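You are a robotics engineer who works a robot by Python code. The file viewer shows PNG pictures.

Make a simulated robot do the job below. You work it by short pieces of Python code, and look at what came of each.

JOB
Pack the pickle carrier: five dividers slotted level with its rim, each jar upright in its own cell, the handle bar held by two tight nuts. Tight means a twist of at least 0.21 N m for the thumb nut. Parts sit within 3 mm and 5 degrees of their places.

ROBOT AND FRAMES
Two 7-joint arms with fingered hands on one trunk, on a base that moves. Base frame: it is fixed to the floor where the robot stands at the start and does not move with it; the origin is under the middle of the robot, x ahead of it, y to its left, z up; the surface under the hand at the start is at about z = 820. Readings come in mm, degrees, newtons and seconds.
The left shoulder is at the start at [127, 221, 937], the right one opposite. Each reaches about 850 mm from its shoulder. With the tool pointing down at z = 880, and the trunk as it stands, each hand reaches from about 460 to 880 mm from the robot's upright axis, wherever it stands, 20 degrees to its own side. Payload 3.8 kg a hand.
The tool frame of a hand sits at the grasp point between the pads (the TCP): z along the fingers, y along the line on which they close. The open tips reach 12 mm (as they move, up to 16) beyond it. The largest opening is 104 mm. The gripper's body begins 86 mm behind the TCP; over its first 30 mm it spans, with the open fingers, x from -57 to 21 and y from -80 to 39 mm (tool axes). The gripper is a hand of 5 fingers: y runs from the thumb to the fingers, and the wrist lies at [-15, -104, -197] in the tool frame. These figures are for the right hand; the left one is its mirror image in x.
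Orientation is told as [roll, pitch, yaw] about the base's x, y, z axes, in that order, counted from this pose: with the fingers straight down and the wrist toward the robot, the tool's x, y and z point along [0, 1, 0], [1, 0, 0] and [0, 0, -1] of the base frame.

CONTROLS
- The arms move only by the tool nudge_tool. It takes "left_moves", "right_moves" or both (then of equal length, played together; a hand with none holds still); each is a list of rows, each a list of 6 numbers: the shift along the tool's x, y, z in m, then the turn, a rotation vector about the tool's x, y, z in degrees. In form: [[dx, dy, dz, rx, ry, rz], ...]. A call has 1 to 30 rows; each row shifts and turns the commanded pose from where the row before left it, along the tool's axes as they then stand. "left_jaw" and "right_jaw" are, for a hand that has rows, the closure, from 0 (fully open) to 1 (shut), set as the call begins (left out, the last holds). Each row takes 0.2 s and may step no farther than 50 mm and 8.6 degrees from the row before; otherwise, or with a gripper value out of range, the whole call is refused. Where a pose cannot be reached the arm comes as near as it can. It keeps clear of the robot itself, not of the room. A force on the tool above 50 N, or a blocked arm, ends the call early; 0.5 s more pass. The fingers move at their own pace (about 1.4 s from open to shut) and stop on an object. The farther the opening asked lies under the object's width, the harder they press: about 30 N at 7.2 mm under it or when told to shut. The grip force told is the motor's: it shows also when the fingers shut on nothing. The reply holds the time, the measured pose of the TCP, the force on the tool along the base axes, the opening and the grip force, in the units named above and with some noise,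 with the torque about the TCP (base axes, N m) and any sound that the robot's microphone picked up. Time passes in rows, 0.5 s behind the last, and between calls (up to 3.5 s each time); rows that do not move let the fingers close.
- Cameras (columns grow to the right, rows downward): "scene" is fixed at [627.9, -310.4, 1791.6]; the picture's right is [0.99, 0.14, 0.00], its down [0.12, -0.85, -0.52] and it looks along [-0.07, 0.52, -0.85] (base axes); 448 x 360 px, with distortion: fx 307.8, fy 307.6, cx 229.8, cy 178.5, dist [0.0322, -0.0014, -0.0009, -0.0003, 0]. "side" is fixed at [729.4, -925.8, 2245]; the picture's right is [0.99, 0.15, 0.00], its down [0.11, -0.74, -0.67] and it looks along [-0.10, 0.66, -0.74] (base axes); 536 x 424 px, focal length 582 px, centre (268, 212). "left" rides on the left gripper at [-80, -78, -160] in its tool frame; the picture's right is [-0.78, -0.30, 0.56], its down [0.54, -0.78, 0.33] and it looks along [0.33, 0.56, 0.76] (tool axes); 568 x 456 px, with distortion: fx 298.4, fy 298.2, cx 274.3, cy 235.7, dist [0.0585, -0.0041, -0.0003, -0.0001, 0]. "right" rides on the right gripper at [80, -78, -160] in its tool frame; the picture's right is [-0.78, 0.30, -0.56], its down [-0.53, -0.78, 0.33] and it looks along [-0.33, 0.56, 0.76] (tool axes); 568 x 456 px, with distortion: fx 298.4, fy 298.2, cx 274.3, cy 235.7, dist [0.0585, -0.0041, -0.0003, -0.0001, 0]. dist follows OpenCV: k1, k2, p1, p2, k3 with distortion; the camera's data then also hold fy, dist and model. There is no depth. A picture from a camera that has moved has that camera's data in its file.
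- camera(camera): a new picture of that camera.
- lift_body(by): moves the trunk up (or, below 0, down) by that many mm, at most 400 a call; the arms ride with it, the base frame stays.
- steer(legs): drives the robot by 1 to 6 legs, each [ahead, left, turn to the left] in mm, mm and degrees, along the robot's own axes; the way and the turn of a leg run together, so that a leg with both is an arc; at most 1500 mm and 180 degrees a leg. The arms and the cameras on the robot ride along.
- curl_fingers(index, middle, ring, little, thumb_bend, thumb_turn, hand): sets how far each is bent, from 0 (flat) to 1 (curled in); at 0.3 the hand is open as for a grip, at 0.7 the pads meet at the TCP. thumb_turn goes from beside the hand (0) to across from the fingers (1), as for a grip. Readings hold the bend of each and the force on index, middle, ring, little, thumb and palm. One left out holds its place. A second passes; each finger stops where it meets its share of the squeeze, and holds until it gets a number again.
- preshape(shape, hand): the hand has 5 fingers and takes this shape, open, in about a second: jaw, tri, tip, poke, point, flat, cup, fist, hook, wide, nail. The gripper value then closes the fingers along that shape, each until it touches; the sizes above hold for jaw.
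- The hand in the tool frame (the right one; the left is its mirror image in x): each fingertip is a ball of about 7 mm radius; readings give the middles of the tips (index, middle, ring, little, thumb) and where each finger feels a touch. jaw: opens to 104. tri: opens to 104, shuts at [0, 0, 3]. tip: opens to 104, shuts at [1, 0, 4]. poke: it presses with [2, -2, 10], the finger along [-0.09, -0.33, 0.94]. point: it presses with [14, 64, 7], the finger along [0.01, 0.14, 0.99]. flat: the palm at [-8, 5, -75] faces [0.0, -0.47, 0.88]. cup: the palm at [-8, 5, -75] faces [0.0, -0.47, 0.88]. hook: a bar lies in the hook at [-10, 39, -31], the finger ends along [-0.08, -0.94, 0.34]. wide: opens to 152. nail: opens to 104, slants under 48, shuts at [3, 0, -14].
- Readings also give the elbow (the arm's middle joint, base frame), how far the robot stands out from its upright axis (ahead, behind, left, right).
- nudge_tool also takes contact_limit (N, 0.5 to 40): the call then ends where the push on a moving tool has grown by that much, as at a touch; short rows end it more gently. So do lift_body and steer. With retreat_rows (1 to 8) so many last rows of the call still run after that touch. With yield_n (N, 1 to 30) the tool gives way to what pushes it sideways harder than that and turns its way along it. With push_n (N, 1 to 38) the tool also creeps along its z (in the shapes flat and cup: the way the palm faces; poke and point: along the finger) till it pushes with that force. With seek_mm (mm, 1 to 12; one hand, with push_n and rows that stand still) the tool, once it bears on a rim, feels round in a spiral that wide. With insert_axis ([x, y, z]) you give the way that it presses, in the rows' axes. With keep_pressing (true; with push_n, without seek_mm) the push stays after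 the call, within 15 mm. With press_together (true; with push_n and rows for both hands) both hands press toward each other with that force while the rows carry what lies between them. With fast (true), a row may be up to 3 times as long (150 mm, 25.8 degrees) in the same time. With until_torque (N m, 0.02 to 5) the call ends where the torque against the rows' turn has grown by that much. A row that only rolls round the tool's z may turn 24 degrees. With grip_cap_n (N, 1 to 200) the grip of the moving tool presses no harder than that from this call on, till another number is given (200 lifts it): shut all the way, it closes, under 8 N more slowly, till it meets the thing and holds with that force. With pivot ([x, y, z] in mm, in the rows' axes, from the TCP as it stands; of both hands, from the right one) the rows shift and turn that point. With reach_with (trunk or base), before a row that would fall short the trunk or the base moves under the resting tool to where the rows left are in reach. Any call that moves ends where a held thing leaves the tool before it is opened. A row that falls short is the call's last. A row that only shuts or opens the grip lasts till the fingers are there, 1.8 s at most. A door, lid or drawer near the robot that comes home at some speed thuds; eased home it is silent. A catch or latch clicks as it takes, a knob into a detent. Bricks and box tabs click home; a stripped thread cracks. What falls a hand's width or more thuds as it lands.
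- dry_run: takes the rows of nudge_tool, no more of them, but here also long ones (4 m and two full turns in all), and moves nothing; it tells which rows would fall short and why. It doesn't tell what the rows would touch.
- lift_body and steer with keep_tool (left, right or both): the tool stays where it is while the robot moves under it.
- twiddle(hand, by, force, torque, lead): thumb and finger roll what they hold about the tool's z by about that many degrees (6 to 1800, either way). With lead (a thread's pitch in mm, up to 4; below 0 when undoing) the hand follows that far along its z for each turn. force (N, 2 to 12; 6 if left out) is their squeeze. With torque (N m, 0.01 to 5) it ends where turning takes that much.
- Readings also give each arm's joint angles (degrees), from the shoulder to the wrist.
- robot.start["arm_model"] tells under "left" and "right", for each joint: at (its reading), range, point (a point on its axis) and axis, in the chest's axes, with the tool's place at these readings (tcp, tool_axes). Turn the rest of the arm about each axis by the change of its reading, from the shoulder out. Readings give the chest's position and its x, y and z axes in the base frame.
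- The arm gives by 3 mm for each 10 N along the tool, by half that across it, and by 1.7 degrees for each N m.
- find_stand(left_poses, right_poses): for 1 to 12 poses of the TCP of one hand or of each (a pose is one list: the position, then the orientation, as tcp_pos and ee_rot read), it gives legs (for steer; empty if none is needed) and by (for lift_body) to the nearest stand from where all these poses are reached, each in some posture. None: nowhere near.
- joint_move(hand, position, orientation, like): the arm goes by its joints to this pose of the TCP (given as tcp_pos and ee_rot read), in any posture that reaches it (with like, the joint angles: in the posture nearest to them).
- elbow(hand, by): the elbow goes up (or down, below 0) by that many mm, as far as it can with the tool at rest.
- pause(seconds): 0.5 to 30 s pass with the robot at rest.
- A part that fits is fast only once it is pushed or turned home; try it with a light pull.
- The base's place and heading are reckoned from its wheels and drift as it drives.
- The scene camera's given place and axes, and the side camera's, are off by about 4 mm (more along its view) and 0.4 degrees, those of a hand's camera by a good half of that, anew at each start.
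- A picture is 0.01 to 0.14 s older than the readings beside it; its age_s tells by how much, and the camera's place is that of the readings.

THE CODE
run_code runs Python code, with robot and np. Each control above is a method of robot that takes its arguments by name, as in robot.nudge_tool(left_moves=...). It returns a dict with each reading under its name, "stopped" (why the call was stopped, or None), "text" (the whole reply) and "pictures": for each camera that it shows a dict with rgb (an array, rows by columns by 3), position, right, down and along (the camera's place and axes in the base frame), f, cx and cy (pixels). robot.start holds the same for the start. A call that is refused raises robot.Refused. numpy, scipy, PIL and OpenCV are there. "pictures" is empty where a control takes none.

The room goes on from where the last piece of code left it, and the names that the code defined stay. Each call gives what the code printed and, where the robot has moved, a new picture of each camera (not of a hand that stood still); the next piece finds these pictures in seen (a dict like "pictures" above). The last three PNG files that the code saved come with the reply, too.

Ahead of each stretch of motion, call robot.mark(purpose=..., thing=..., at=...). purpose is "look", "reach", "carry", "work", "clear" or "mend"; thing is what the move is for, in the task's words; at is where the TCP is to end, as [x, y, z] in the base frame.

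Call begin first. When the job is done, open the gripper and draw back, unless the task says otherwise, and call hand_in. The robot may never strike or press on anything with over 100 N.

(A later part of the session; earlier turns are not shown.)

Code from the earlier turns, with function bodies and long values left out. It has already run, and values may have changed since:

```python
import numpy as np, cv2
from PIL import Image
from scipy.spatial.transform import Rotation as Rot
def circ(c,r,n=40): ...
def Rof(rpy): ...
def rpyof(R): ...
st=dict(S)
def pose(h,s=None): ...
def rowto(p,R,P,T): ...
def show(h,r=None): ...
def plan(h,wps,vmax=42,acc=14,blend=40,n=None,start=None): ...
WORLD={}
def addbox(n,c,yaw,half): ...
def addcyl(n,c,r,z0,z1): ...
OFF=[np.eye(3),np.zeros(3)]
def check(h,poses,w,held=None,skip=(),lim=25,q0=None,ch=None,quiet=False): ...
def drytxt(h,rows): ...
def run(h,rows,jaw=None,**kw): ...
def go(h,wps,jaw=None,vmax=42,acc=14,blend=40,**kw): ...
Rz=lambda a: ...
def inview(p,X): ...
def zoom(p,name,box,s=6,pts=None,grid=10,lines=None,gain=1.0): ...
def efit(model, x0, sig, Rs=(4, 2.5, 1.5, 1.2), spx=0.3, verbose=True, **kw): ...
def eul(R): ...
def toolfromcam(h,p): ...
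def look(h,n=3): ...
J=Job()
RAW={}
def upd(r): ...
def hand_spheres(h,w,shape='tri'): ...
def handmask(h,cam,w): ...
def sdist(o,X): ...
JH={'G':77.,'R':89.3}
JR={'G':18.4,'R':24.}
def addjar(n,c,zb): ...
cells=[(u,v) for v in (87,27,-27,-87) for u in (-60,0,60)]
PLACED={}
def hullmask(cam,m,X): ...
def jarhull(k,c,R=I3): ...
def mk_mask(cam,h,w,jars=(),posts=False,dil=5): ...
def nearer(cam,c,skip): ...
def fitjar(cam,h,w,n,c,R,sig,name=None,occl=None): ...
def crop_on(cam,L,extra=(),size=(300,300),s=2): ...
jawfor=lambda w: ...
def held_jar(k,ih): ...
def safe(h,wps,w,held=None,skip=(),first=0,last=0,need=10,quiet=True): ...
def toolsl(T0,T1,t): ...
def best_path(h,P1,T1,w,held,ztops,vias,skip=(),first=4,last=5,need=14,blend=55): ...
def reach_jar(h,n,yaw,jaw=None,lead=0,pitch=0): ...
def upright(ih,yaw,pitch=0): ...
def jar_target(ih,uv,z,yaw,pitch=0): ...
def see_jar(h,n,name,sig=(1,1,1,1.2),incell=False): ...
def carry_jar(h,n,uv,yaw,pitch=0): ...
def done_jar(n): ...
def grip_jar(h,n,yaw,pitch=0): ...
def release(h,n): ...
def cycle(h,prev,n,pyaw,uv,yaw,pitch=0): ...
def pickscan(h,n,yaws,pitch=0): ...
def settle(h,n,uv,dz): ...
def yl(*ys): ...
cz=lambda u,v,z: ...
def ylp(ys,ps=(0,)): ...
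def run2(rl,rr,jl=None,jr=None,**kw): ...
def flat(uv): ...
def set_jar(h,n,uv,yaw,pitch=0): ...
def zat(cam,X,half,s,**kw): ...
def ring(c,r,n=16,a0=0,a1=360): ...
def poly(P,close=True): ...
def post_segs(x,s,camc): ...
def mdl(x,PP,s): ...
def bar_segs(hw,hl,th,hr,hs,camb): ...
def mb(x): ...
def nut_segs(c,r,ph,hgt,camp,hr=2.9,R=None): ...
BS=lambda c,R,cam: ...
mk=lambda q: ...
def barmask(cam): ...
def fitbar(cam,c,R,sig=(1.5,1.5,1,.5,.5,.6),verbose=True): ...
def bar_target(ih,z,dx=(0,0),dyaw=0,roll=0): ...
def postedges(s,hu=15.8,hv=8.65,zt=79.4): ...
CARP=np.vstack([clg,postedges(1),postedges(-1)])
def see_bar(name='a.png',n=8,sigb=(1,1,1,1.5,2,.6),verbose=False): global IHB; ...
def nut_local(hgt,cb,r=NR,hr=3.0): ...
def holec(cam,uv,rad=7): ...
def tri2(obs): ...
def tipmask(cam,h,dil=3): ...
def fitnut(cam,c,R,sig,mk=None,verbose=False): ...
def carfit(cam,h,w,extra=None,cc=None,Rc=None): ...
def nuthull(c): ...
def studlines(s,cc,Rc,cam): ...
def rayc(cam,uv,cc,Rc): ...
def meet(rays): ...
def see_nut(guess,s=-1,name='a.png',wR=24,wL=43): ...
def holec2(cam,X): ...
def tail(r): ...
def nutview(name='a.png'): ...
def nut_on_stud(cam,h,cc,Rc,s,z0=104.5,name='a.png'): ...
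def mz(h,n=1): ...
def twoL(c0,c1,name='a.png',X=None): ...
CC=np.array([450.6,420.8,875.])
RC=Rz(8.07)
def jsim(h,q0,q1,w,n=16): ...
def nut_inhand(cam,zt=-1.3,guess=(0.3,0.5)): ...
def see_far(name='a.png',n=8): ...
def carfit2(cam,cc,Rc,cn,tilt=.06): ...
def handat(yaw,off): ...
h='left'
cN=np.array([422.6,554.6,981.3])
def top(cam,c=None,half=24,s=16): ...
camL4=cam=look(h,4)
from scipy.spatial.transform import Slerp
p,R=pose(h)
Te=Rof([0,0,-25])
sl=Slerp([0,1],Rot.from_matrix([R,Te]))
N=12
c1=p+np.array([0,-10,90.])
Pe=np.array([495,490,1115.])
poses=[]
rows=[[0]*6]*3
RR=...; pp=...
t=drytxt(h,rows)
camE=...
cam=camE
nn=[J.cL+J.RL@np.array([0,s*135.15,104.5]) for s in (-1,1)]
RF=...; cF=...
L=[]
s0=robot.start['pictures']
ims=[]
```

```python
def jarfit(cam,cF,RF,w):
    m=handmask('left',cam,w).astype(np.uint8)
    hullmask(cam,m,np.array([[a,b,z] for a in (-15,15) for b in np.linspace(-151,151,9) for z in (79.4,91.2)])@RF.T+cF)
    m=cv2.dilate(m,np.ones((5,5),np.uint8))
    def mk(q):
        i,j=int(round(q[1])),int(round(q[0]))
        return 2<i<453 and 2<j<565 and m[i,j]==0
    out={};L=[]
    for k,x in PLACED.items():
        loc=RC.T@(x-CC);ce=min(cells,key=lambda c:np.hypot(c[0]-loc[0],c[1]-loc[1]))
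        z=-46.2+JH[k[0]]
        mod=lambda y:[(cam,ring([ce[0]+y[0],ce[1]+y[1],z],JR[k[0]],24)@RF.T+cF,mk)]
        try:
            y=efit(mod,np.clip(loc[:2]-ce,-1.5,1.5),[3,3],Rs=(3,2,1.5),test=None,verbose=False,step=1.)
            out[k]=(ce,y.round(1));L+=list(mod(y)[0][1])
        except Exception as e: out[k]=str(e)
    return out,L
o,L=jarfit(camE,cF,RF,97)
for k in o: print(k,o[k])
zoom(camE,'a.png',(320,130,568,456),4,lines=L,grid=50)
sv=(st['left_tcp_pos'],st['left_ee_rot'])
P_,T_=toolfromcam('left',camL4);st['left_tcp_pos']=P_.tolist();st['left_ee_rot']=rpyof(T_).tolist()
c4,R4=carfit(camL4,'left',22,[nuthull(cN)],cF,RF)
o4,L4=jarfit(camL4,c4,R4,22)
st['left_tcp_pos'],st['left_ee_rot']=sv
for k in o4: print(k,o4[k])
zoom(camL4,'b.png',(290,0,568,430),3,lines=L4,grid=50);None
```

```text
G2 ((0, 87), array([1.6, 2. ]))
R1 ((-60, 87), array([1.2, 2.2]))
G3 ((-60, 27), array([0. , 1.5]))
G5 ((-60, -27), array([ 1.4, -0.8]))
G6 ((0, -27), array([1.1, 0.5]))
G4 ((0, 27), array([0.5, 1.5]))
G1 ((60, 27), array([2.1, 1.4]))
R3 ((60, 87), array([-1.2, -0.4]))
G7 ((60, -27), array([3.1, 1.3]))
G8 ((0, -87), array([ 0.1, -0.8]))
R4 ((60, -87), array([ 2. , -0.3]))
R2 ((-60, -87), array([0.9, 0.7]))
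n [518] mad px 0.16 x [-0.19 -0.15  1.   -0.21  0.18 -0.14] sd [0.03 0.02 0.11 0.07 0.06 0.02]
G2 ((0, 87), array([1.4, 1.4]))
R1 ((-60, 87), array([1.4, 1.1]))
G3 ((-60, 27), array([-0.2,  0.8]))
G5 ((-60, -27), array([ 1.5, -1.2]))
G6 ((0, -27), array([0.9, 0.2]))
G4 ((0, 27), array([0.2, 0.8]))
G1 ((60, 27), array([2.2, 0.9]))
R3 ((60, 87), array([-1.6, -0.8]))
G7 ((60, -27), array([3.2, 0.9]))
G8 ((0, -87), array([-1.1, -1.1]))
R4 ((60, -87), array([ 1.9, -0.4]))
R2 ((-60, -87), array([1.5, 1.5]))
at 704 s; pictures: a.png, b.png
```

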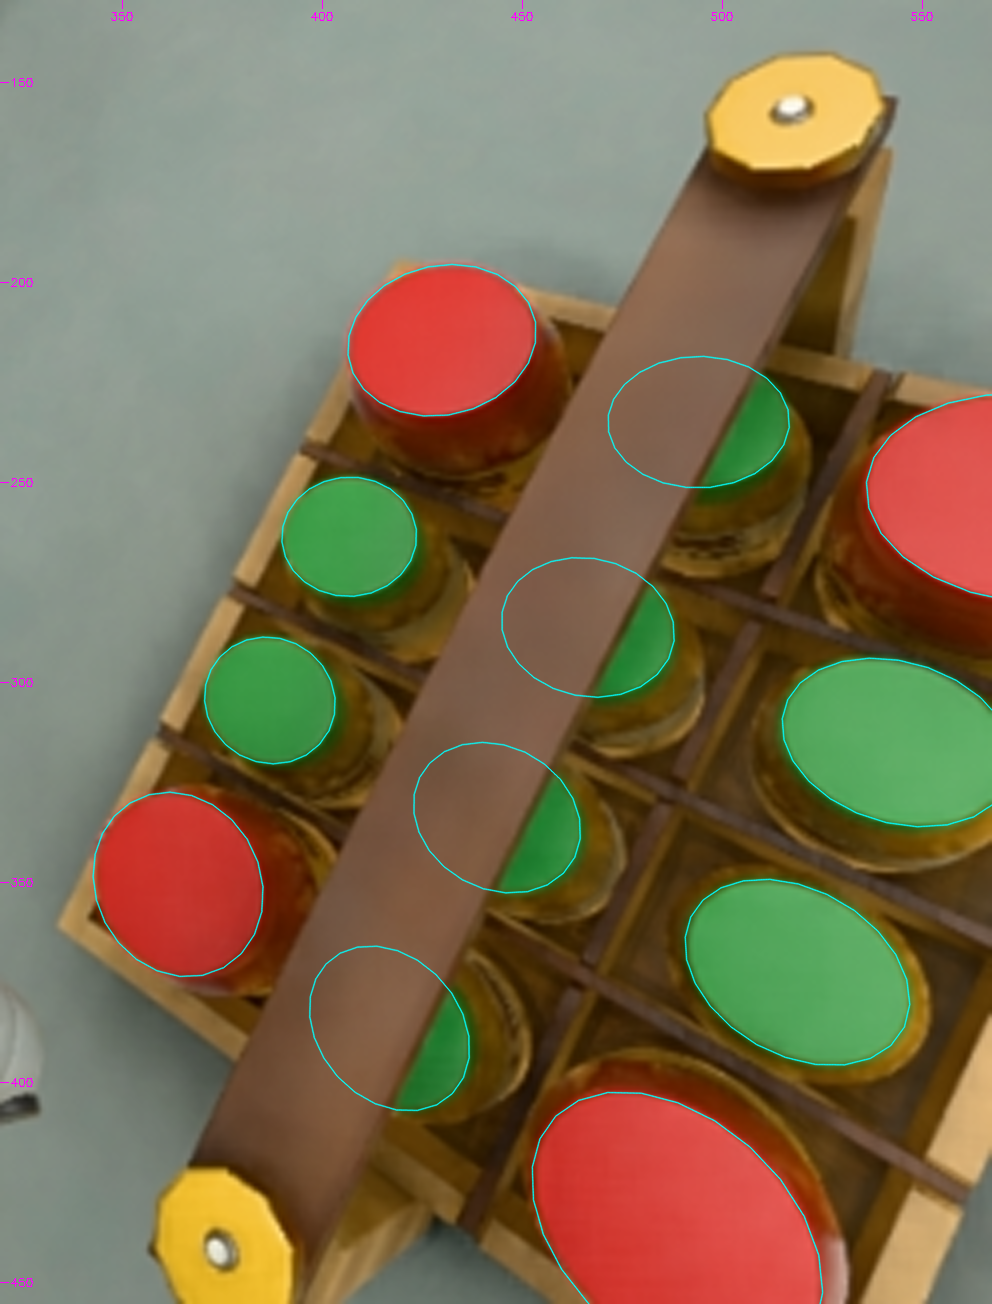

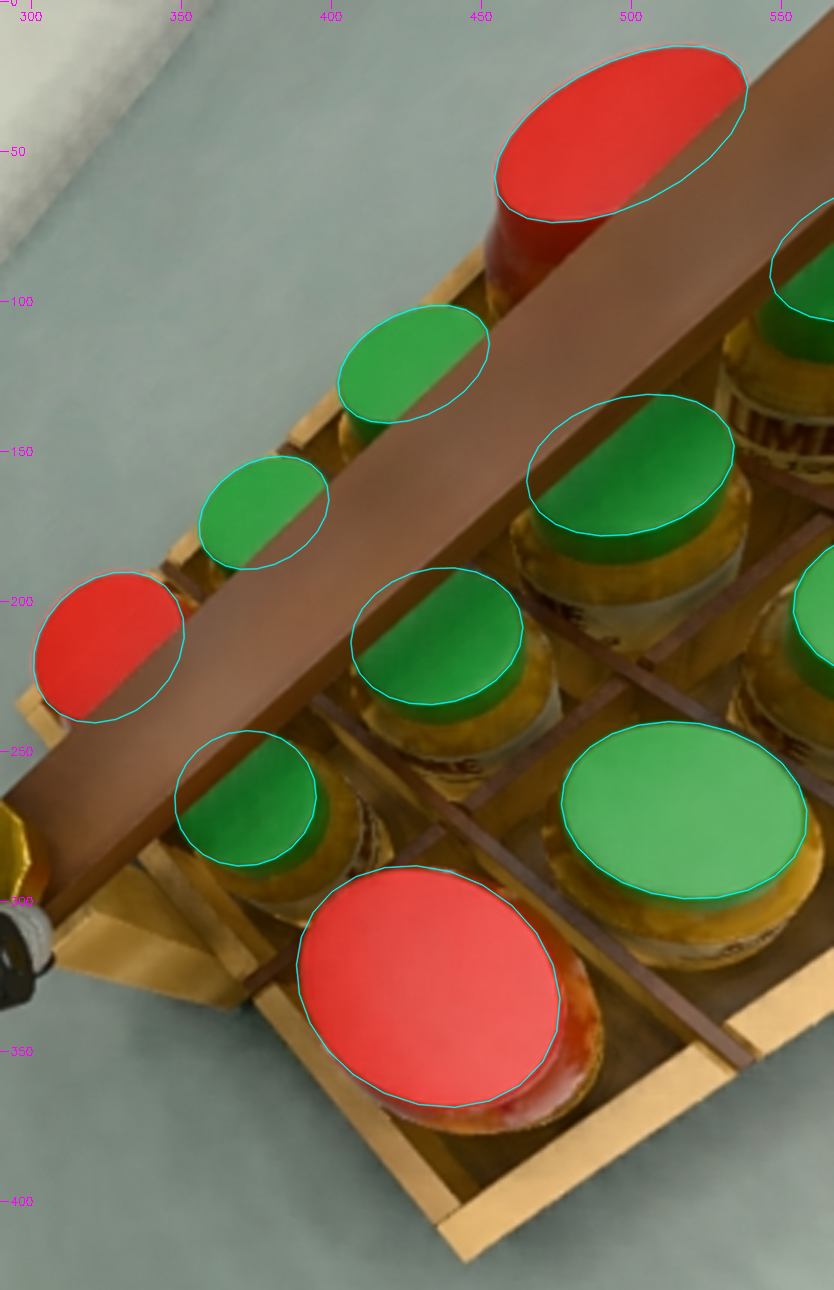

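```python
cams={k:v for k,v in globals().items() if isinstance(v,dict) and 'rgb' in v and 'position' in v}
for k,v in cams.items(): print(k,np.round(v['position']),np.round(v['along'],2))
print(type(CARP),np.shape(CARP))
A=np.array(CARP).reshape(-1,3)
for i in range(3): print(np.unique(A[:,i].round(1)))
print([k for k in vars(J) if not k.startswith('__')])
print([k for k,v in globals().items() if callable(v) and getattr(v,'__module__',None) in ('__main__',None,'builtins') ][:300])
```

```text
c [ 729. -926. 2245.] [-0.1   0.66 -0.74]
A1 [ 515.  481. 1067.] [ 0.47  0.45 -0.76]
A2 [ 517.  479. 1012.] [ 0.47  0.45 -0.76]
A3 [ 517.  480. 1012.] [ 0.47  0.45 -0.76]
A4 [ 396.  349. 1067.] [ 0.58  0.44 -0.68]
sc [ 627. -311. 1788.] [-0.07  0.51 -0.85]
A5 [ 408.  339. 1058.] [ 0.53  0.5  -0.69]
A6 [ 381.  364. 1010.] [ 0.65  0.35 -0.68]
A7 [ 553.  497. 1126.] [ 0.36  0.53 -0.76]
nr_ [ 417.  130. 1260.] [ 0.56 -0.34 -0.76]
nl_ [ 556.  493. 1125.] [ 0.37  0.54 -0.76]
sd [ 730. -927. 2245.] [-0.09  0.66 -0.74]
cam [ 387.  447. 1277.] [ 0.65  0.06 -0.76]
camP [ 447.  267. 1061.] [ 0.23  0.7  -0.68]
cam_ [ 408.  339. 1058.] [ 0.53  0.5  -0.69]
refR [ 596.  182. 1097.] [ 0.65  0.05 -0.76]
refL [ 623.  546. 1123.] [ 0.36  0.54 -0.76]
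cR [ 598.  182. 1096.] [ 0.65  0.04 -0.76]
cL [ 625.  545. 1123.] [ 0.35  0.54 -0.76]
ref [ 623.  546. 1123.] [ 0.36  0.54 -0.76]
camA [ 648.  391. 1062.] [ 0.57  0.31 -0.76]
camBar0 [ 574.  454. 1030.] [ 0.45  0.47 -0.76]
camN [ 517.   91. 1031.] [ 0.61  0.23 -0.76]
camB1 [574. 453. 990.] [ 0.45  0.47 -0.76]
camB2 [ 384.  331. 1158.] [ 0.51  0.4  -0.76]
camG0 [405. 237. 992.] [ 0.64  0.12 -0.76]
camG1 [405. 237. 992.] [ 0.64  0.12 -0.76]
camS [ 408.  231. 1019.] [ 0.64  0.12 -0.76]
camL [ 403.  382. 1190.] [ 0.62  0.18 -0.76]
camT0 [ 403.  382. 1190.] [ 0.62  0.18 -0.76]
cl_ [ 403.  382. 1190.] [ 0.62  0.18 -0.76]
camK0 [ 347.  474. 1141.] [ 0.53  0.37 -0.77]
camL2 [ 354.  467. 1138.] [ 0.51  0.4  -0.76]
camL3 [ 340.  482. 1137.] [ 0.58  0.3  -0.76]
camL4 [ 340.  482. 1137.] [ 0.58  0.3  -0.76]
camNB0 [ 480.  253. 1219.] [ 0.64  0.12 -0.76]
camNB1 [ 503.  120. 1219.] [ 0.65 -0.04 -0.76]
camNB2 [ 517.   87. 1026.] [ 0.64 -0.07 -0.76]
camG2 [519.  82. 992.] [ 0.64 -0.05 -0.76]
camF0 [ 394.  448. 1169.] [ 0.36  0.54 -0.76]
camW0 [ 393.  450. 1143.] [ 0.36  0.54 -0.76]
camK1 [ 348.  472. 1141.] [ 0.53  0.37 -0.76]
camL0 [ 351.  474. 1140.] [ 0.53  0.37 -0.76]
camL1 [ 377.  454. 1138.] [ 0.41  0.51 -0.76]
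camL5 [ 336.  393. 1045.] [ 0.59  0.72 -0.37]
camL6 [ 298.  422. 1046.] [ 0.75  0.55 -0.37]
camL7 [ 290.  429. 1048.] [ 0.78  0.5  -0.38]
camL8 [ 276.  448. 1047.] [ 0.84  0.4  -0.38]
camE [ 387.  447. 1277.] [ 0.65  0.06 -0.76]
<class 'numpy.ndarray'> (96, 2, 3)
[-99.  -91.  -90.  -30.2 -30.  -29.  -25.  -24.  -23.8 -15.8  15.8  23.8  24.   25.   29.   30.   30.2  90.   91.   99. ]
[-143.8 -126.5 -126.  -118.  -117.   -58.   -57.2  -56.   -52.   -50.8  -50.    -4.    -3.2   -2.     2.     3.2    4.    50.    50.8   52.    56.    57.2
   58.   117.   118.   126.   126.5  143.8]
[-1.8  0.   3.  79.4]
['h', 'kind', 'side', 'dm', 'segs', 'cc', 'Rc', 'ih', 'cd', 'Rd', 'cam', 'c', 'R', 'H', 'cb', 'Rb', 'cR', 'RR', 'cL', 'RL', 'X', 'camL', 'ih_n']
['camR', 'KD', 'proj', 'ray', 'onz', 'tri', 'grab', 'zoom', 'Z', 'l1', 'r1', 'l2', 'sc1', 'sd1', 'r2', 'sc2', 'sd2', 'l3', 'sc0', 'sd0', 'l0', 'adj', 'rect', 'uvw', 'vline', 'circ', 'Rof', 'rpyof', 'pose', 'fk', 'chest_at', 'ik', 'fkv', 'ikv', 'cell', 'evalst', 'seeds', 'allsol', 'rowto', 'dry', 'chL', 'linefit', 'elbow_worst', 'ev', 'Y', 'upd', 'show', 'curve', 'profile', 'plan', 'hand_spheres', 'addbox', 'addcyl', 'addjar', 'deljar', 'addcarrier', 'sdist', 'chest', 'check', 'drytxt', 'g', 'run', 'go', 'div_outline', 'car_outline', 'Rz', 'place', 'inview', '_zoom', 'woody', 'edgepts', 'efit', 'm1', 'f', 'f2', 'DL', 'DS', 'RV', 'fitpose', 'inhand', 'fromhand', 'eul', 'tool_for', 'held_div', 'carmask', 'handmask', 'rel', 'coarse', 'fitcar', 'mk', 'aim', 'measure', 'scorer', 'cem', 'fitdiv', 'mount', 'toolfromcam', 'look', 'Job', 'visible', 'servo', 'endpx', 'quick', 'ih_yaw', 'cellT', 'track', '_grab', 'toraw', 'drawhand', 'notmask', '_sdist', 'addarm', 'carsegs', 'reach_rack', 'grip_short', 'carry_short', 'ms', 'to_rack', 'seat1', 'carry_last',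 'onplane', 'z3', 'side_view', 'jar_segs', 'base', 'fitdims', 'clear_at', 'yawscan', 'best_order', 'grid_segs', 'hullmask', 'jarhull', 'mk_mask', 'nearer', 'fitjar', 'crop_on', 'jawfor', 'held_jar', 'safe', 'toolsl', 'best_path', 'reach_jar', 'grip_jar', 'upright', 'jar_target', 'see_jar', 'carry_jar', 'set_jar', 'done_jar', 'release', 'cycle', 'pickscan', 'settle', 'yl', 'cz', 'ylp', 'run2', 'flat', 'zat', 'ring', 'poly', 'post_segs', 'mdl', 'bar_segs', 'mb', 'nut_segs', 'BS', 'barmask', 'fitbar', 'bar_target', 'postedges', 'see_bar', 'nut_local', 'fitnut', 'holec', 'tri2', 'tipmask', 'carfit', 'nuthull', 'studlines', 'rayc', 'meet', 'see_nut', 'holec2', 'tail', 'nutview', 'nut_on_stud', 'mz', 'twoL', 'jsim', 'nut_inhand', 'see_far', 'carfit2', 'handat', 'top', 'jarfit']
at 704 s; pictures: none, as the robot has not moved
```

```python
sv=(st['left_tcp_pos'],st['left_ee_rot'])
VW=[]
for nm,w in (('camE',97),('camL4',22),('camL1',22),('camL5',22),('camL8',22),('camF0',28),('camL',97)):
    cm=globals()[nm]
    P_,T_=toolfromcam('left',cm);st['left_tcp_pos']=P_.tolist();st['left_ee_rot']=rpyof(T_).tolist()
    try:
        c_,R_=carfit(cm,'left',w,[nuthull(cN)],cF,RF)
    except Exception as e: print(nm,e);continue
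    print(nm,c_.round(1),np.round(eul(R_),2))
    m=handmask('left',cm,w).astype(np.uint8)
    hullmask(cm,m,np.array([[a,b,z] for a in (-15,15) for b in np.linspace(-151,151,9) for z in (79.4,91.2)])@R_.T+c_)
    m=cv2.dilate(m,np.ones((5,5),np.uint8))
    VW.append((nm,cm,c_,R_,m))
st['left_tcp_pos'],st['left_ee_rot']=sv
def mkf(m):
    def mk(q):
        i,j=int(round(q[1])),int(round(q[0]))
        return 2<i<453 and 2<j<565 and m[i,j]==0
    return mk
for k in ('G7','G1','G2','G3','G5','R1','R4','R3'):
    ce,y0=o[k]
    use=[V_ for V_ in VW if inview(V_[1],np.array([V_[2]+V_[3]@[ce[0],ce[1],31]]))[0]]
    mod=lambda y:[(cm,ring([ce[0]+y[0],ce[1]+y[1],-46.2+JH[k[0]]+y[2]],JR[k[0]]+y[3],24)@R_.T+c_,mkf(m)) for nm,cm,c_,R_,m in use]
    print(k,[u[0] for u in use])
    try: y=efit(mod,[*y0,0,0],[3,3,2,.3],Rs=(2.5,2,1.5),test=None,step=1.)
    except Exception as e: print(e)
```

```text
n [513] mad px 0.20 x [ 0.1  -0.13 -0.1   0.09 -0.03  0.05] sd [0.02 0.03 0.11 0.08 0.05 0.02]
camE [446.3 420.4 874.7] [ 0.42 -0.2   9.6 ]
n [519] mad px 0.16 x [-0.17 -0.13  1.03 -0.28  0.22 -0.15] sd [0.03 0.02 0.11 0.07 0.06 0.02]
camL4 [447.1 421.4 875.7] [0.09 0.26 9.69]
n [635] mad px 0.24 x [ 0.05 -0.04  0.09  0.09  0.11  0.01] sd [0.03 0.02 0.09 0.08 0.06 0.02]
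camL1 [447.7 421.9 875.4] [ 0.5  -0.06  9.67]
n [273] mad px 0.14 x [ 0.36  0.06  0.34 -0.46 -0.06 -0.1 ] sd [0.05 0.02 0.09 0.07 0.07 0.03]
camL5 [446.1 422.9 874.1] [0.   0.08 9.65]
n [474] mad px 0.19 x [-0.34 -0.14  0.5  -0.25  0.04 -0.17] sd [0.05 0.02 0.08 0.04 0.05 0.02]
camL8 [445.7 421.1 875.2] [-0.03  0.22  9.51]
n [440] mad px 0.25 x [ 0.38 -0.22  1.35 -0.2   1.28  0.07] sd [0.04 0.03 0.19 0.13 0.09 0.02]
camF0 [444.6 420.7 876.9] [0.33 1.6  8.57]
n [555] mad px 0.19 x [ 0.54  0.37  0.66 -0.23  0.14 -0.55] sd [0.02 0.03 0.11 0.08 0.05 0.02]
camL [450.4 420.8 875. ] [ 0.17 -0.    8.06]
G7 ['camE', 'camL4', 'camL1', 'camL5', 'camL8', 'camF0', 'camL']
n [27, 39, 102, 0, 35, 28, 48] mad px 0.16 x [ 2.72  1.49  0.9  -0.02] sd [0.06 0.04 0.08 0.02]
G1 ['camE', 'camL4', 'camL1', 'camL5', 'camL8', 'camF0', 'camL']
n [24, 31, 69, 0, 25, 42, 48] mad px 0.22 x [ 1.97  1.42  0.73 -0.18] sd [0.07 0.04 0.09 0.03]
G2 ['camE', 'camL4', 'camL1', 'camL5', 'camL8', 'camF0', 'camL']
n [11, 42, 38, 90, 72, 16, 14] mad px 0.19 x [1.51 1.46 1.03 0.19] sd [0.06 0.04 0.06 0.03]
G3 ['camE', 'camL4', 'camL1', 'camL5', 'camL8', 'camF0', 'camL']
n [89, 150, 139, 145, 202, 53, 71] mad px 0.30 x [-0.2   1.31  1.31 -0.24] sd [0.02 0.01 0.03 0.01]
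G5 ['camE', 'camL4', 'camL1', 'camL8', 'camF0', 'camL']
n [67, 25, 0, 0, 0, 134] mad px 0.15 x [ 1.62 -0.75  0.28 -0.24] sd [0.02 0.02 0.16 0.02]
R1 ['camE', 'camL4', 'camL1', 'camL5', 'camL8', 'camF0', 'camL']
n [95, 192, 203, 229, 219, 76, 0] mad px 0.50 x [ 1.08  1.32  0.97 -0.19] sd [0.02 0.02 0.04 0.01]
R4 ['camE', 'camL4', 'camL1', 'camL8', 'camF0', 'camL']
n [62, 93, 0, 0, 0, 96] mad px 0.12 x [ 1.81 -0.24  0.24 -0.14] sd [0.06 0.06 0.09 0.03]
R3 ['camE', 'camL4', 'camL1', 'camL5', 'camL8', 'camF0', 'camL']
n [68, 47, 81, 0, 19, 31, 13] mad px 0.19 x [-1.69 -0.48  0.59 -0.3 ] sd [0.07 0.04 0.1  0.03]
at 704 s; pictures: none, as the robot has not moved
```

```python
CA2=9.6;c2=np.array([446.4,420.8,875.]);R2_=Rz(CA2) if np.shape(Rz(CA2))==(3,3) else None
cl2=lambda u,v,z:c2+R2_@np.array([u,v,z],float)
for s in (1,-1):
    addbox('wu%d'%s,cl2(95*s,0,-27),CA2,[4,126,27]);addbox('wv%d'%s,cl2(0,122*s,-27),CA2,[99,4,27])
    addbox('post%d'%s,cl2(0,135*s,12.5),CA2,[15.5,9,66.5]);addcyl('stud%d'%s,cl2(0,135*s,0),15,875+91,875+108.5)
WORLD.pop('nut1',None)
addbox('bar',cl2(0,0,85.3),CA2,[15,151,6])
for k,(ce,y) in o.items(): addjar(k,cl2(ce[0]+y[0],ce[1]+y[1],0),829.4)
g7=cl2(62.8,-25.6,-45.6+77);print(g7)
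Sp=hand_spheres('left',44)
def clr(P,T):
    X=Sp[:,:3]@T.T+P;res=[]
    for n,ob in WORLD.items():
        if n in('G7l','other'): continue
        d=sdist(ob,X)-Sp[:,3];j=d.argmin();res.append((round(float(d[j]),1),n,tuple(int(x) for x in Sp[j,:3])))
    return sorted(res)[:3]
for yw in range(-110,-20,10):
    for tl in (0,-15,-25):
        T=Rof([0,0,CA2+yw])@Rot.from_rotvec([0,np.radians(tl),0]).as_matrix()
        P=g7-[0,0,6.5]-T@np.array([0,1.,3.5])
        print(yw,tl,clr(P,T))
print(OFF)
```

```text
[512.59 406.03 906.4 ]
-110 0 [(-9.8, 'R4l', (10, 38, -13)), (-3.3, 'R4', (10, 29, 4)), (-0.5, 'G1l', (0, -31, -5))]
-110 -15 [(-11.2, 'R4l', (10, 38, -13)), (-3.3, 'R4', (10, 29, 4)), (1.1, 'G1l', (0, -31, -5))]
-110 -25 [(-11.7, 'R4l', (10, 38, -13)), (-3.3, 'R4', (10, 33, -4)), (1.7, 'G1l', (0, -29, 3))]
-100 0 [(-9.4, 'R4l', (10, 38, -13)), (-3.5, 'G1l', (0, -31, -5)), (-2.4, 'R4', (10, 29, 4))]
-100 -15 [(-8.9, 'R4l', (10, 38, -13)), (-2.6, 'G1l', (0, -31, -5)), (-2.5, 'R4', (10, 29, 4))]
-100 -25 [(-9.9, 'R4l', (10, 43, -21)), (-3.3, 'R4', (10, 33, -4)), (-2.1, 'G1l', (0, -31, -5))]
-90 0 [(-6.5, 'R4l', (-8, 38, -13)), (-4.6, 'G1l', (0, -31, -5)), (-1.0, 'R4', (-7, 29, 4))]
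-90 -15 [(-7.6, 'R4l', (-8, 38, -13)), (-4.6, 'G1l', (0, -31, -5)), (-0.5, 'R4', (-7, 29, 4))]
-90 -25 [(-7.7, 'R4l', (-8, 38, -13)), (-4.7, 'G1l', (0, -31, -5)), (-2.1, 'R4', (10, 33, -4))]
-80 0 [(-8.7, 'R4l', (-8, 38, -13)), (-3.8, 'G1l', (0, -31, -5)), (-2.4, 'R4', (-7, 29, 4))]
-80 -15 [(-7.7, 'R4l', (-8, 38, -13)), (-4.6, 'G1l', (0, -31, -5)), (-1.6, 'R4', (-7, 29, 4))]
-80 -25 [(-6.5, 'R4l', (-8, 38, -13)), (-5.2, 'G1l', (0, -31, -5)), (-0.9, 'R4', (-7, 29, 4))]
-70 0 [(-7.9, 'R4l', (-8, 38, -13)), (-2.1, 'R4', (-7, 29, 4)), (-1.0, 'G1l', (0, -31, -5))]
-70 -15 [(-5.1, 'R4l', (-8, 38, -13)), (-2.6, 'G1l', (0, -31, -5)), (-1.4, 'R4', (-7, 29, 4))]
-70 -25 [(-3.6, 'G1l', (0, -31, -5)), (-3.2, 'R4l', (-8, 37, -6)), (-0.6, 'R4', (-7, 29, 4))]
-60 0 [(-4.5, 'R4l', (-8, 38, -13)), (-0.3, 'R4', (-7, 29, 4)), (3.3, 'G1l', (0, -31, -5))]
-60 -15 [(-0.5, 'R4l', (-8, 38, -13)), (0.3, 'R4', (-7, 29, 4)), (1.3, 'G1l', (0, -31, -5))]
-60 -25 [(-0.1, 'G1l', (0, -31, -5)), (1.0, 'R4', (-7, 29, 4)), (1.2, 'R4l', (-8, 37, -6))]
-50 0 [(0.7, 'R4l', (-8, 38, -13)), (2.8, 'R4', (-7, 29, 4)), (7.2, 'G7', (-7, 29, 4))]
-50 -15 [(3.3, 'R4', (-7, 29, 4)), (4.8, 'R4l', (-8, 37, -6)), (5.2, 'G7', (10, 29, 4))]
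-50 -25 [(3.7, 'G7', (10, 29, 4)), (3.8, 'G1l', (0, -33, -14)), (3.9, 'R4', (-7, 29, 4))]
-40 0 [(6.6, 'R4l', (-9, 39, -20)), (6.9, 'R4', (-7, 29, 4)), (7.2, 'G7', (-7, 29, 4))]
-40 -15 [(5.2, 'G7', (10, 29, 4)), (7.2, 'R4', (-7, 29, 4)), (10.8, 'R4l', (-8, 37, -6))]
-40 -25 [(3.7, 'G7', (10, 29, 4)), (7.8, 'R4', (-7, 29, 4)), (8.3, 'G1l', (0, -33, -14))]
-30 0 [(4.0, 'bar', (0, -33, -51)), (7.1, 'G7', (-7, 29, 4)), (10.7, 'G6l', (0, -31, -5))]
-30 -15 [(5.2, 'G7', (10, 29, 4)), (11.2, 'bar', (0, -33, -51)), (11.8, 'R4', (-7, 29, 4))]
-30 -25 [(3.7, 'G7', (10, 29, 4)), (12.3, 'R4', (-7, 29, 4)), (12.8, 'G6l', (0, -29, 3))]
[array([[1., 0., 0.],
       [0., 1., 0.],
       [0., 0., 1.]]), array([0., 0., 0.])]
at 704 s; pictures: none, as the robot has not moved
```

```python
h='left'
Tg=Rof([0,0,CA2-35])@Rot.from_rotvec([0,np.radians(-12),0]).as_matrix()
PC=np.array([0.3,-0.4,3.4])
Pg=g7-[0,0,6.0]-Tg@PC
Pa=Pg+[0,0,24]
rows,ps=plan(h,[(Pg+[4,8,80],Tg),(Pa,Tg)],vmax=36,acc=12,blend=40)
b,q=check(h,ps,48,lim=40,skip=('other',));t=drytxt(h,rows);print(t,Pg,Pa)
if t.startswith('every') and min([v[0] for v in b.values()]+[99])>6:
    robot.mark(purpose='reach',thing='green jar that stands 3 mm off the middle of its cell',at=Pg.round().tolist())
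    r=run(h,rows,jaw=jawfor(48));show(h);mz(h)
    camJ0=cam=look(h,5);print(st[h+'_tcp_pos'],st[h+'_ee_rot'])
    Image.fromarray(zat(cam,g7,90,5,lines=list(ring(g7,18.4,24)))).save('a.png')
```

```text
9 rows; q [-32.  65.  53. 111.  95. -71. -12.] elbow [ 124.  531. 1041.] margin (22, 6, 0) err 0.0 near {'bar': (11.5, 8, (0, -36, -34)), 'G7l': (13.4, 8, (10, 31, 4)), 'R4l': (13.7, 8, (-7, 31, 4)), 'G6l': (21.1, 8, (0, -31, 3)), 'G4l': (30.5, 8, (0, -31, 3)), 'G1l': (23.6, 8, (0, -31, 3)), 'G7': (29.6, 8, (10, 31, 4)), 'R4': (24.1, 8, (-7, 31, 4)), 'wu1': (39.8, 8, (10, 31, 4)), 'G6': (34.9, 8, (0, -31, 3)), 'G1': (36.3, 8, (0, -31, 3))}
every row is in reach [513.13 406.23 903.79] [513.13 406.23 927.79]
left pos [512.6, 408.1, 925.7] rot [-12.1, 0.5, -25.7] F [-0.1, -0.4, -0.5] M [0.01, 0.0, 0.03] w 47.6 gf 0.1 ff [0.1, 0.1, 0.0, 0.0, 0.0, 0.1]
   q [-45.7, 67.9, 64.0, 111.5, 100.4, -67.5, -12.4] elbow [117.0, 535.7, 1063.2] stopped None
left M [0.01, 0.0, 0.03] F [-0.1, -0.4, -0.5] ff [0.1, 0.1, 0.0, 0.0, 0.0, 0.1] bend [0.51, 0.93, 0.95, 0.96, 0.52, 1.0] tips [0.2, 31.8, 4.0] [7.8, -4.3, -47.0] [0.2, -32.1, 2.5] [[-1.1, 16.1, 3.2], None, None, None, [-7.9, -10.6, 1.8]]
[512.71, 407.46, 926.89] [-12.045, 0.32, -25.629]
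at 708 s; pictures: scene, left, side, a.png
```

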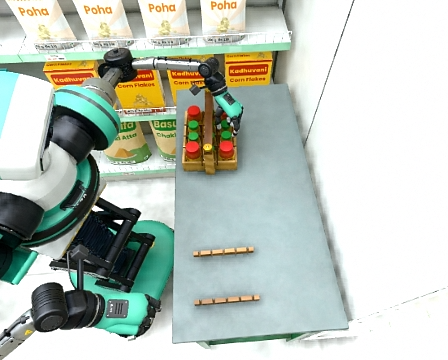

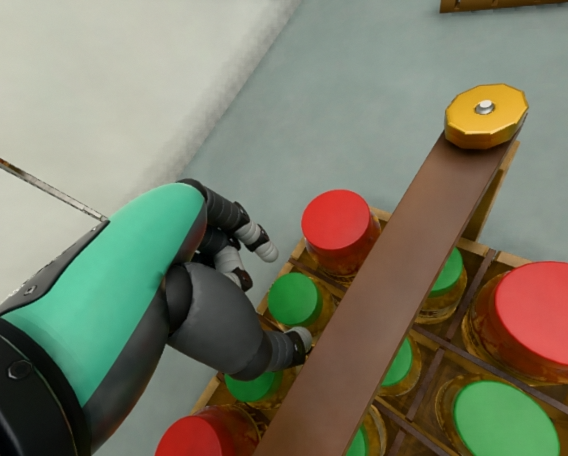

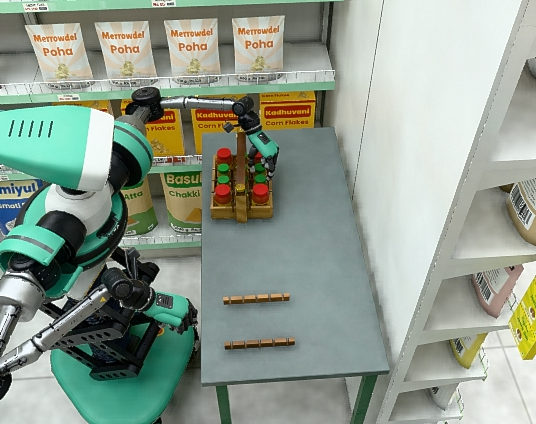

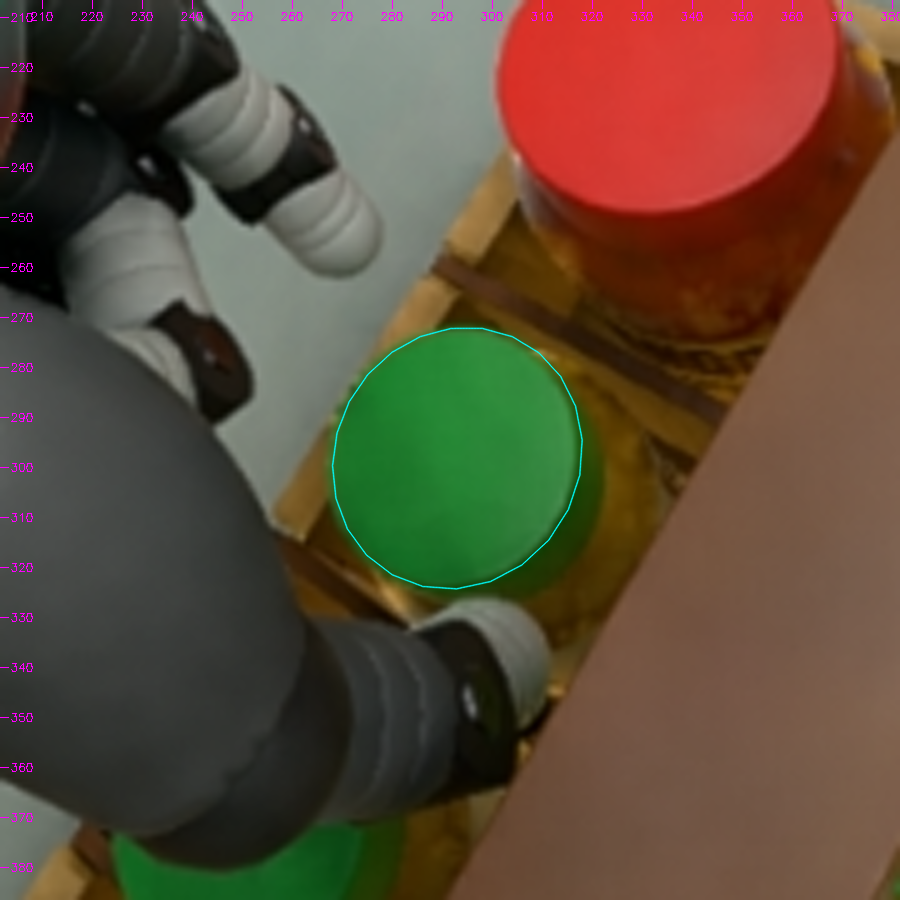

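```python
def seeG7(cam,w,c0,R0,y0,dz=0.7,name='a.png'):
    nn=[c0+R0@np.array([0,s*135.15,104.5]) for s in (-1,1)]
    c_,R_=carfit(cam,'left',w,[nuthull(x) for x in nn],c0,R0)
    m=handmask('left',cam,w).astype(np.uint8)
    hullmask(cam,m,np.array([[a,b,z] for a in (-15,15) for b in np.linspace(-151,151,9) for z in (79.4,91.2)])@R_.T+c_)
    mod=lambda y:[(cam,ring([60+y[0],-27+y[1],-46.2+77+dz],18.3,24)@R_.T+c_,mkf(m))]
    y=efit(mod,y0,[3,3],Rs=(3,2,1.5),test=None,step=1.)
    X=c_+R_@np.array([60+y[0],-27+y[1],-46.2+77+dz])
    Image.fromarray(zat(cam,X,90,5,lines=list(mod(y)[0][1])+list(np.array(CARP)@R_.T+c_))).save(name)
    print('carrier',c_.round(1),np.round(eul(R_),2),'offset',y.round(2),'lid',X.round(1))
    return c_,R_,y,X
cJ,RJ,yJ,XJ=seeG7(camJ0,48,cF,RF,[2.7,1.5])
Pg=XJ-[0,0,6.0]-Tg@PC
print(Pg,np.hypot(*yJ))
```

```text
n [407] mad px 0.16 x [-0.08 -0.01 -0.67 -0.19 -0.29  0.15] sd [0.03 0.02 0.1  0.06 0.04 0.02]
n [72] mad px 0.14 x [2.88 1.18] sd [0.04 0.05]
carrier [446.6 421.6 875.5] [ 0.04 -0.27  9.59] offset [2.88 1.18] lid [512.7 406.5 907.3]
[513.29 406.74 904.71] 3.109459309639267
at 708 s; pictures: a.png
```

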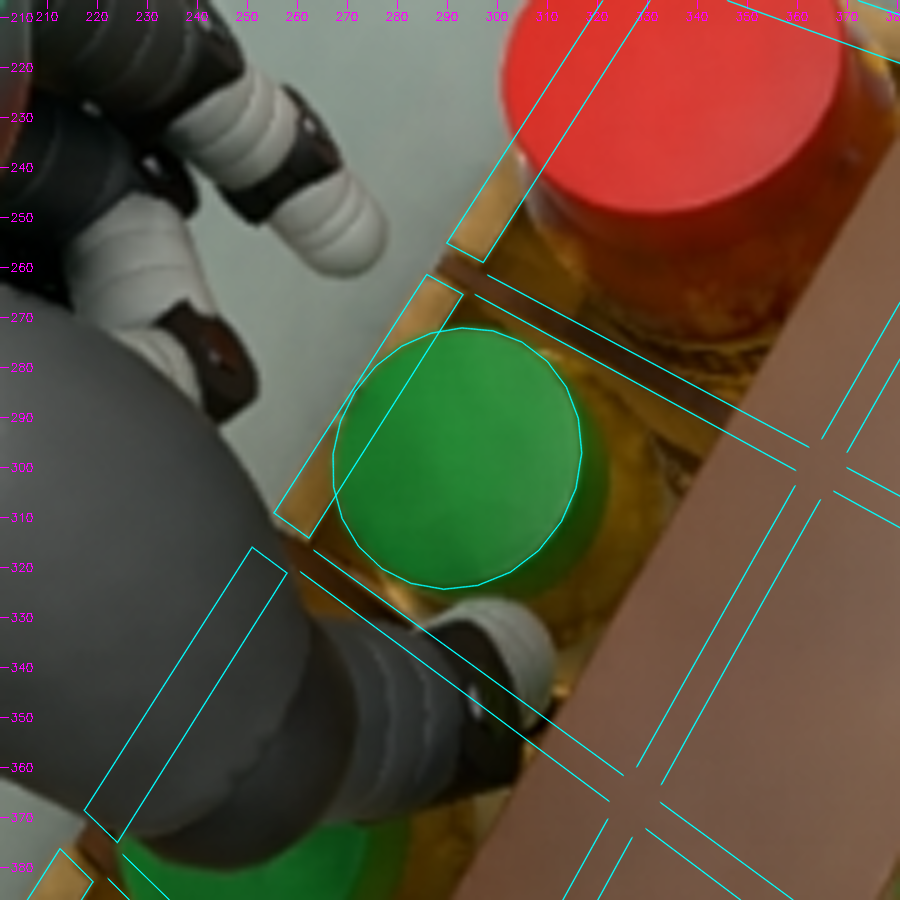

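```python
r=go(h,[(Pg,Tg)],vmax=5,acc=4,blend=2,contact_limit=4);show(h)
if not r['stopped']:
    r=run(h,[[0]*6],jaw=1.0,grip_cap_n=8);show(h);mz(h)
camJ1=cam=look(h,4);print(st[h+'_tcp_pos'],st[h+'_ee_rot'])
cJ,RJ,yJ,XJ=seeG7(camJ1,37,cJ,RJ,yJ)
```

```text
left pos [513.5, 407.0, 905.2] rot [-12.2, -0.2, -25.1] F [-0.9, 0.5, -0.1] M [-0.02, -0.01, 0.02] w 47.6 gf 0.1 ff [0.0, 0.0, 0.0, 0.0, 0.0, 0.2]
   q [-46.0, 66.7, 60.8, 111.8, 99.4, -63.8, -13.6] elbow [116.6, 536.3, 1057.8] stopped None
left pos [513.3, 406.9, 905.0] rot [-12.2, -0.2, -25.1] F [-1.0, -0.6, 0.5] M [0.0, 0.02, 0.01] w 30.2 gf 7.8 ff [7.5, 0.0, 0.0, 0.1, 7.5, 0.0]
   q [-46.0, 66.7, 60.8, 111.8, 99.3, -63.8, -13.6] elbow [116.6, 536.3, 1057.8] stopped None
left M [0.0, 0.02, 0.01] F [-1.0, -0.6, 0.5] ff [7.5, 0.0, 0.0, 0.1, 7.5, 0.0] bend [0.58, 0.97, 0.99, 1.0, 0.57, 1.0] tips [0.4, 21.5, 4.1] [8.2, -4.2, -53.5] [-0.2, -25.4, 3.0] [[-0.5, 16.5, 3.6], None, None, None, [1.0, -19.7, 2.4]]
[513.61, 407.23, 903.7] [-12.233, -0.305, -25.125]
n [396] mad px 0.19 x [-0.22 -0.06 -0.38 -0.1  -0.36  0.24] sd [0.03 0.03 0.09 0.06 0.04 0.02]
n [44] mad px 0.12 x [2.29 1.88] sd [0.05 0.07]
carrier [447.3 422.4 874.7] [-0.21 -0.36  9.61] offset [2.29 1.88] lid [512.7 408.1 906.6]
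at 711 s; pictures: scene, left, side, a.png
```

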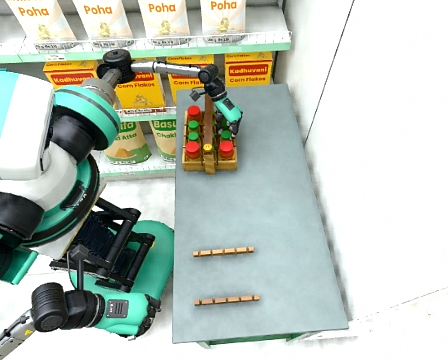

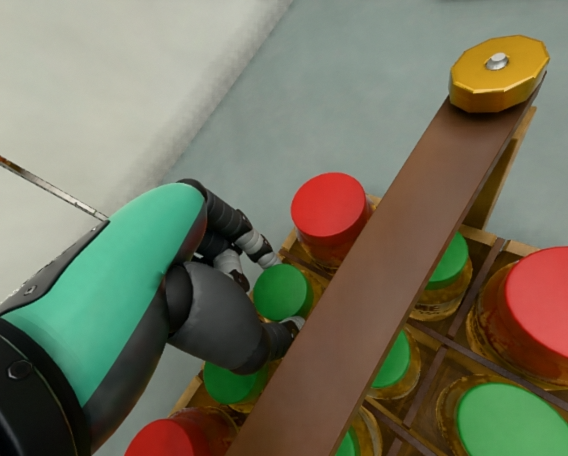

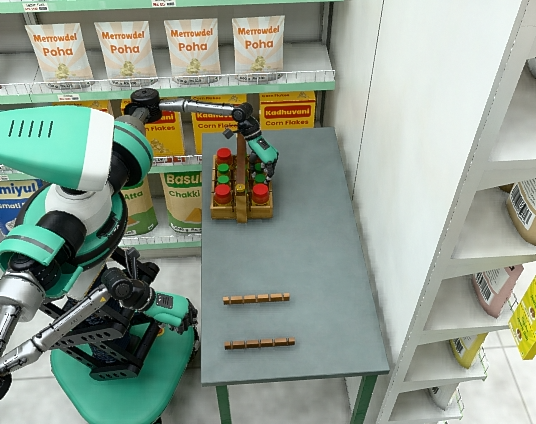

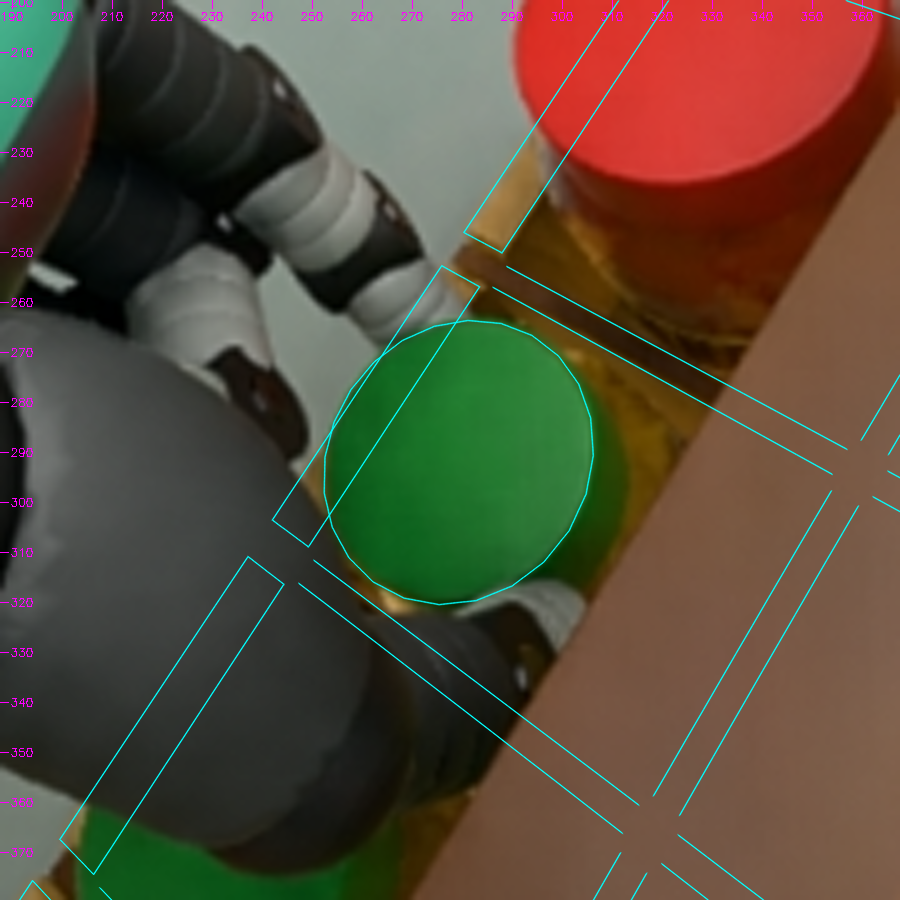

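```python
p,R=pose(h)
dv=RJ@np.array([-2.6,-1.6,0]);dv[2]=0
robot.mark(purpose='carry',thing='green jar, to the middle of its cell',at=(p+dv).round().tolist())
steps=[np.array([0,0,1.8]),dv*.25+[0,0,1.4],dv*.5,dv*.25+[0,0,-1.0],np.array([0,0,-1.3]),np.array([0,0,-1.1])]
rows=[[*(R.T@s/1000),0,0,0] for s in steps]+[[0]*6]*2
r=run(h,rows,contact_limit=4);show(h);mz(h);print(RAW.get('left_mean force'))
camJ2=cam=look(h,4);print(st[h+'_tcp_pos'],st[h+'_ee_rot'])
cJ,RJ,yJ,XJ=seeG7(camJ2,37,cJ,RJ,[0,0])
```

```text
left pos [510.6, 405.8, 904.8] rot [-12.2, -0.2, -25.1] F [0.3, 0.1, -0.1] M [0.0, 0.01, 0.01] w 30.1 gf 8.4 ff [7.6, 0.0, 0.1, 0.0, 7.6, 0.0]
   q [-46.0, 66.2, 60.9, 112.5, 99.0, -63.9, -13.2] elbow [112.9, 534.6, 1057.2] stopped None
left M [0.0, 0.01, 0.01] F [0.3, 0.1, -0.1] ff [7.6, 0.0, 0.1, 0.0, 7.6, 0.0] bend [0.58, 1.0, 1.0, 1.0, 0.57, 1.0] tips [0.4, 21.5, 4.1] [8.2, -2.4, -58.8] [-0.2, -25.4, 3.0] [[0.1, 16.8, 3.9], None, None, None, [0.7, -20.3, 2.7]]
[-0.21, 0.22, -0.32]
[509.48, 404.31, 903.69] [-12.168, -0.262, -25.091]
n [419] mad px 0.18 x [-0.11  0.06 -0.02  0.04  0.24 -0.06] sd [0.02 0.02 0.09 0.05 0.04 0.02]
n [44] mad px 0.09 x [-0.2   0.14] sd [0.05 0.07]
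carrier [445.3 421.5 874.9] [ 0.01 -0.31  9.67] offset [-0.2   0.14] lid [508.6 405.  906.7]
at 713 s; pictures: scene, side, a.png
```

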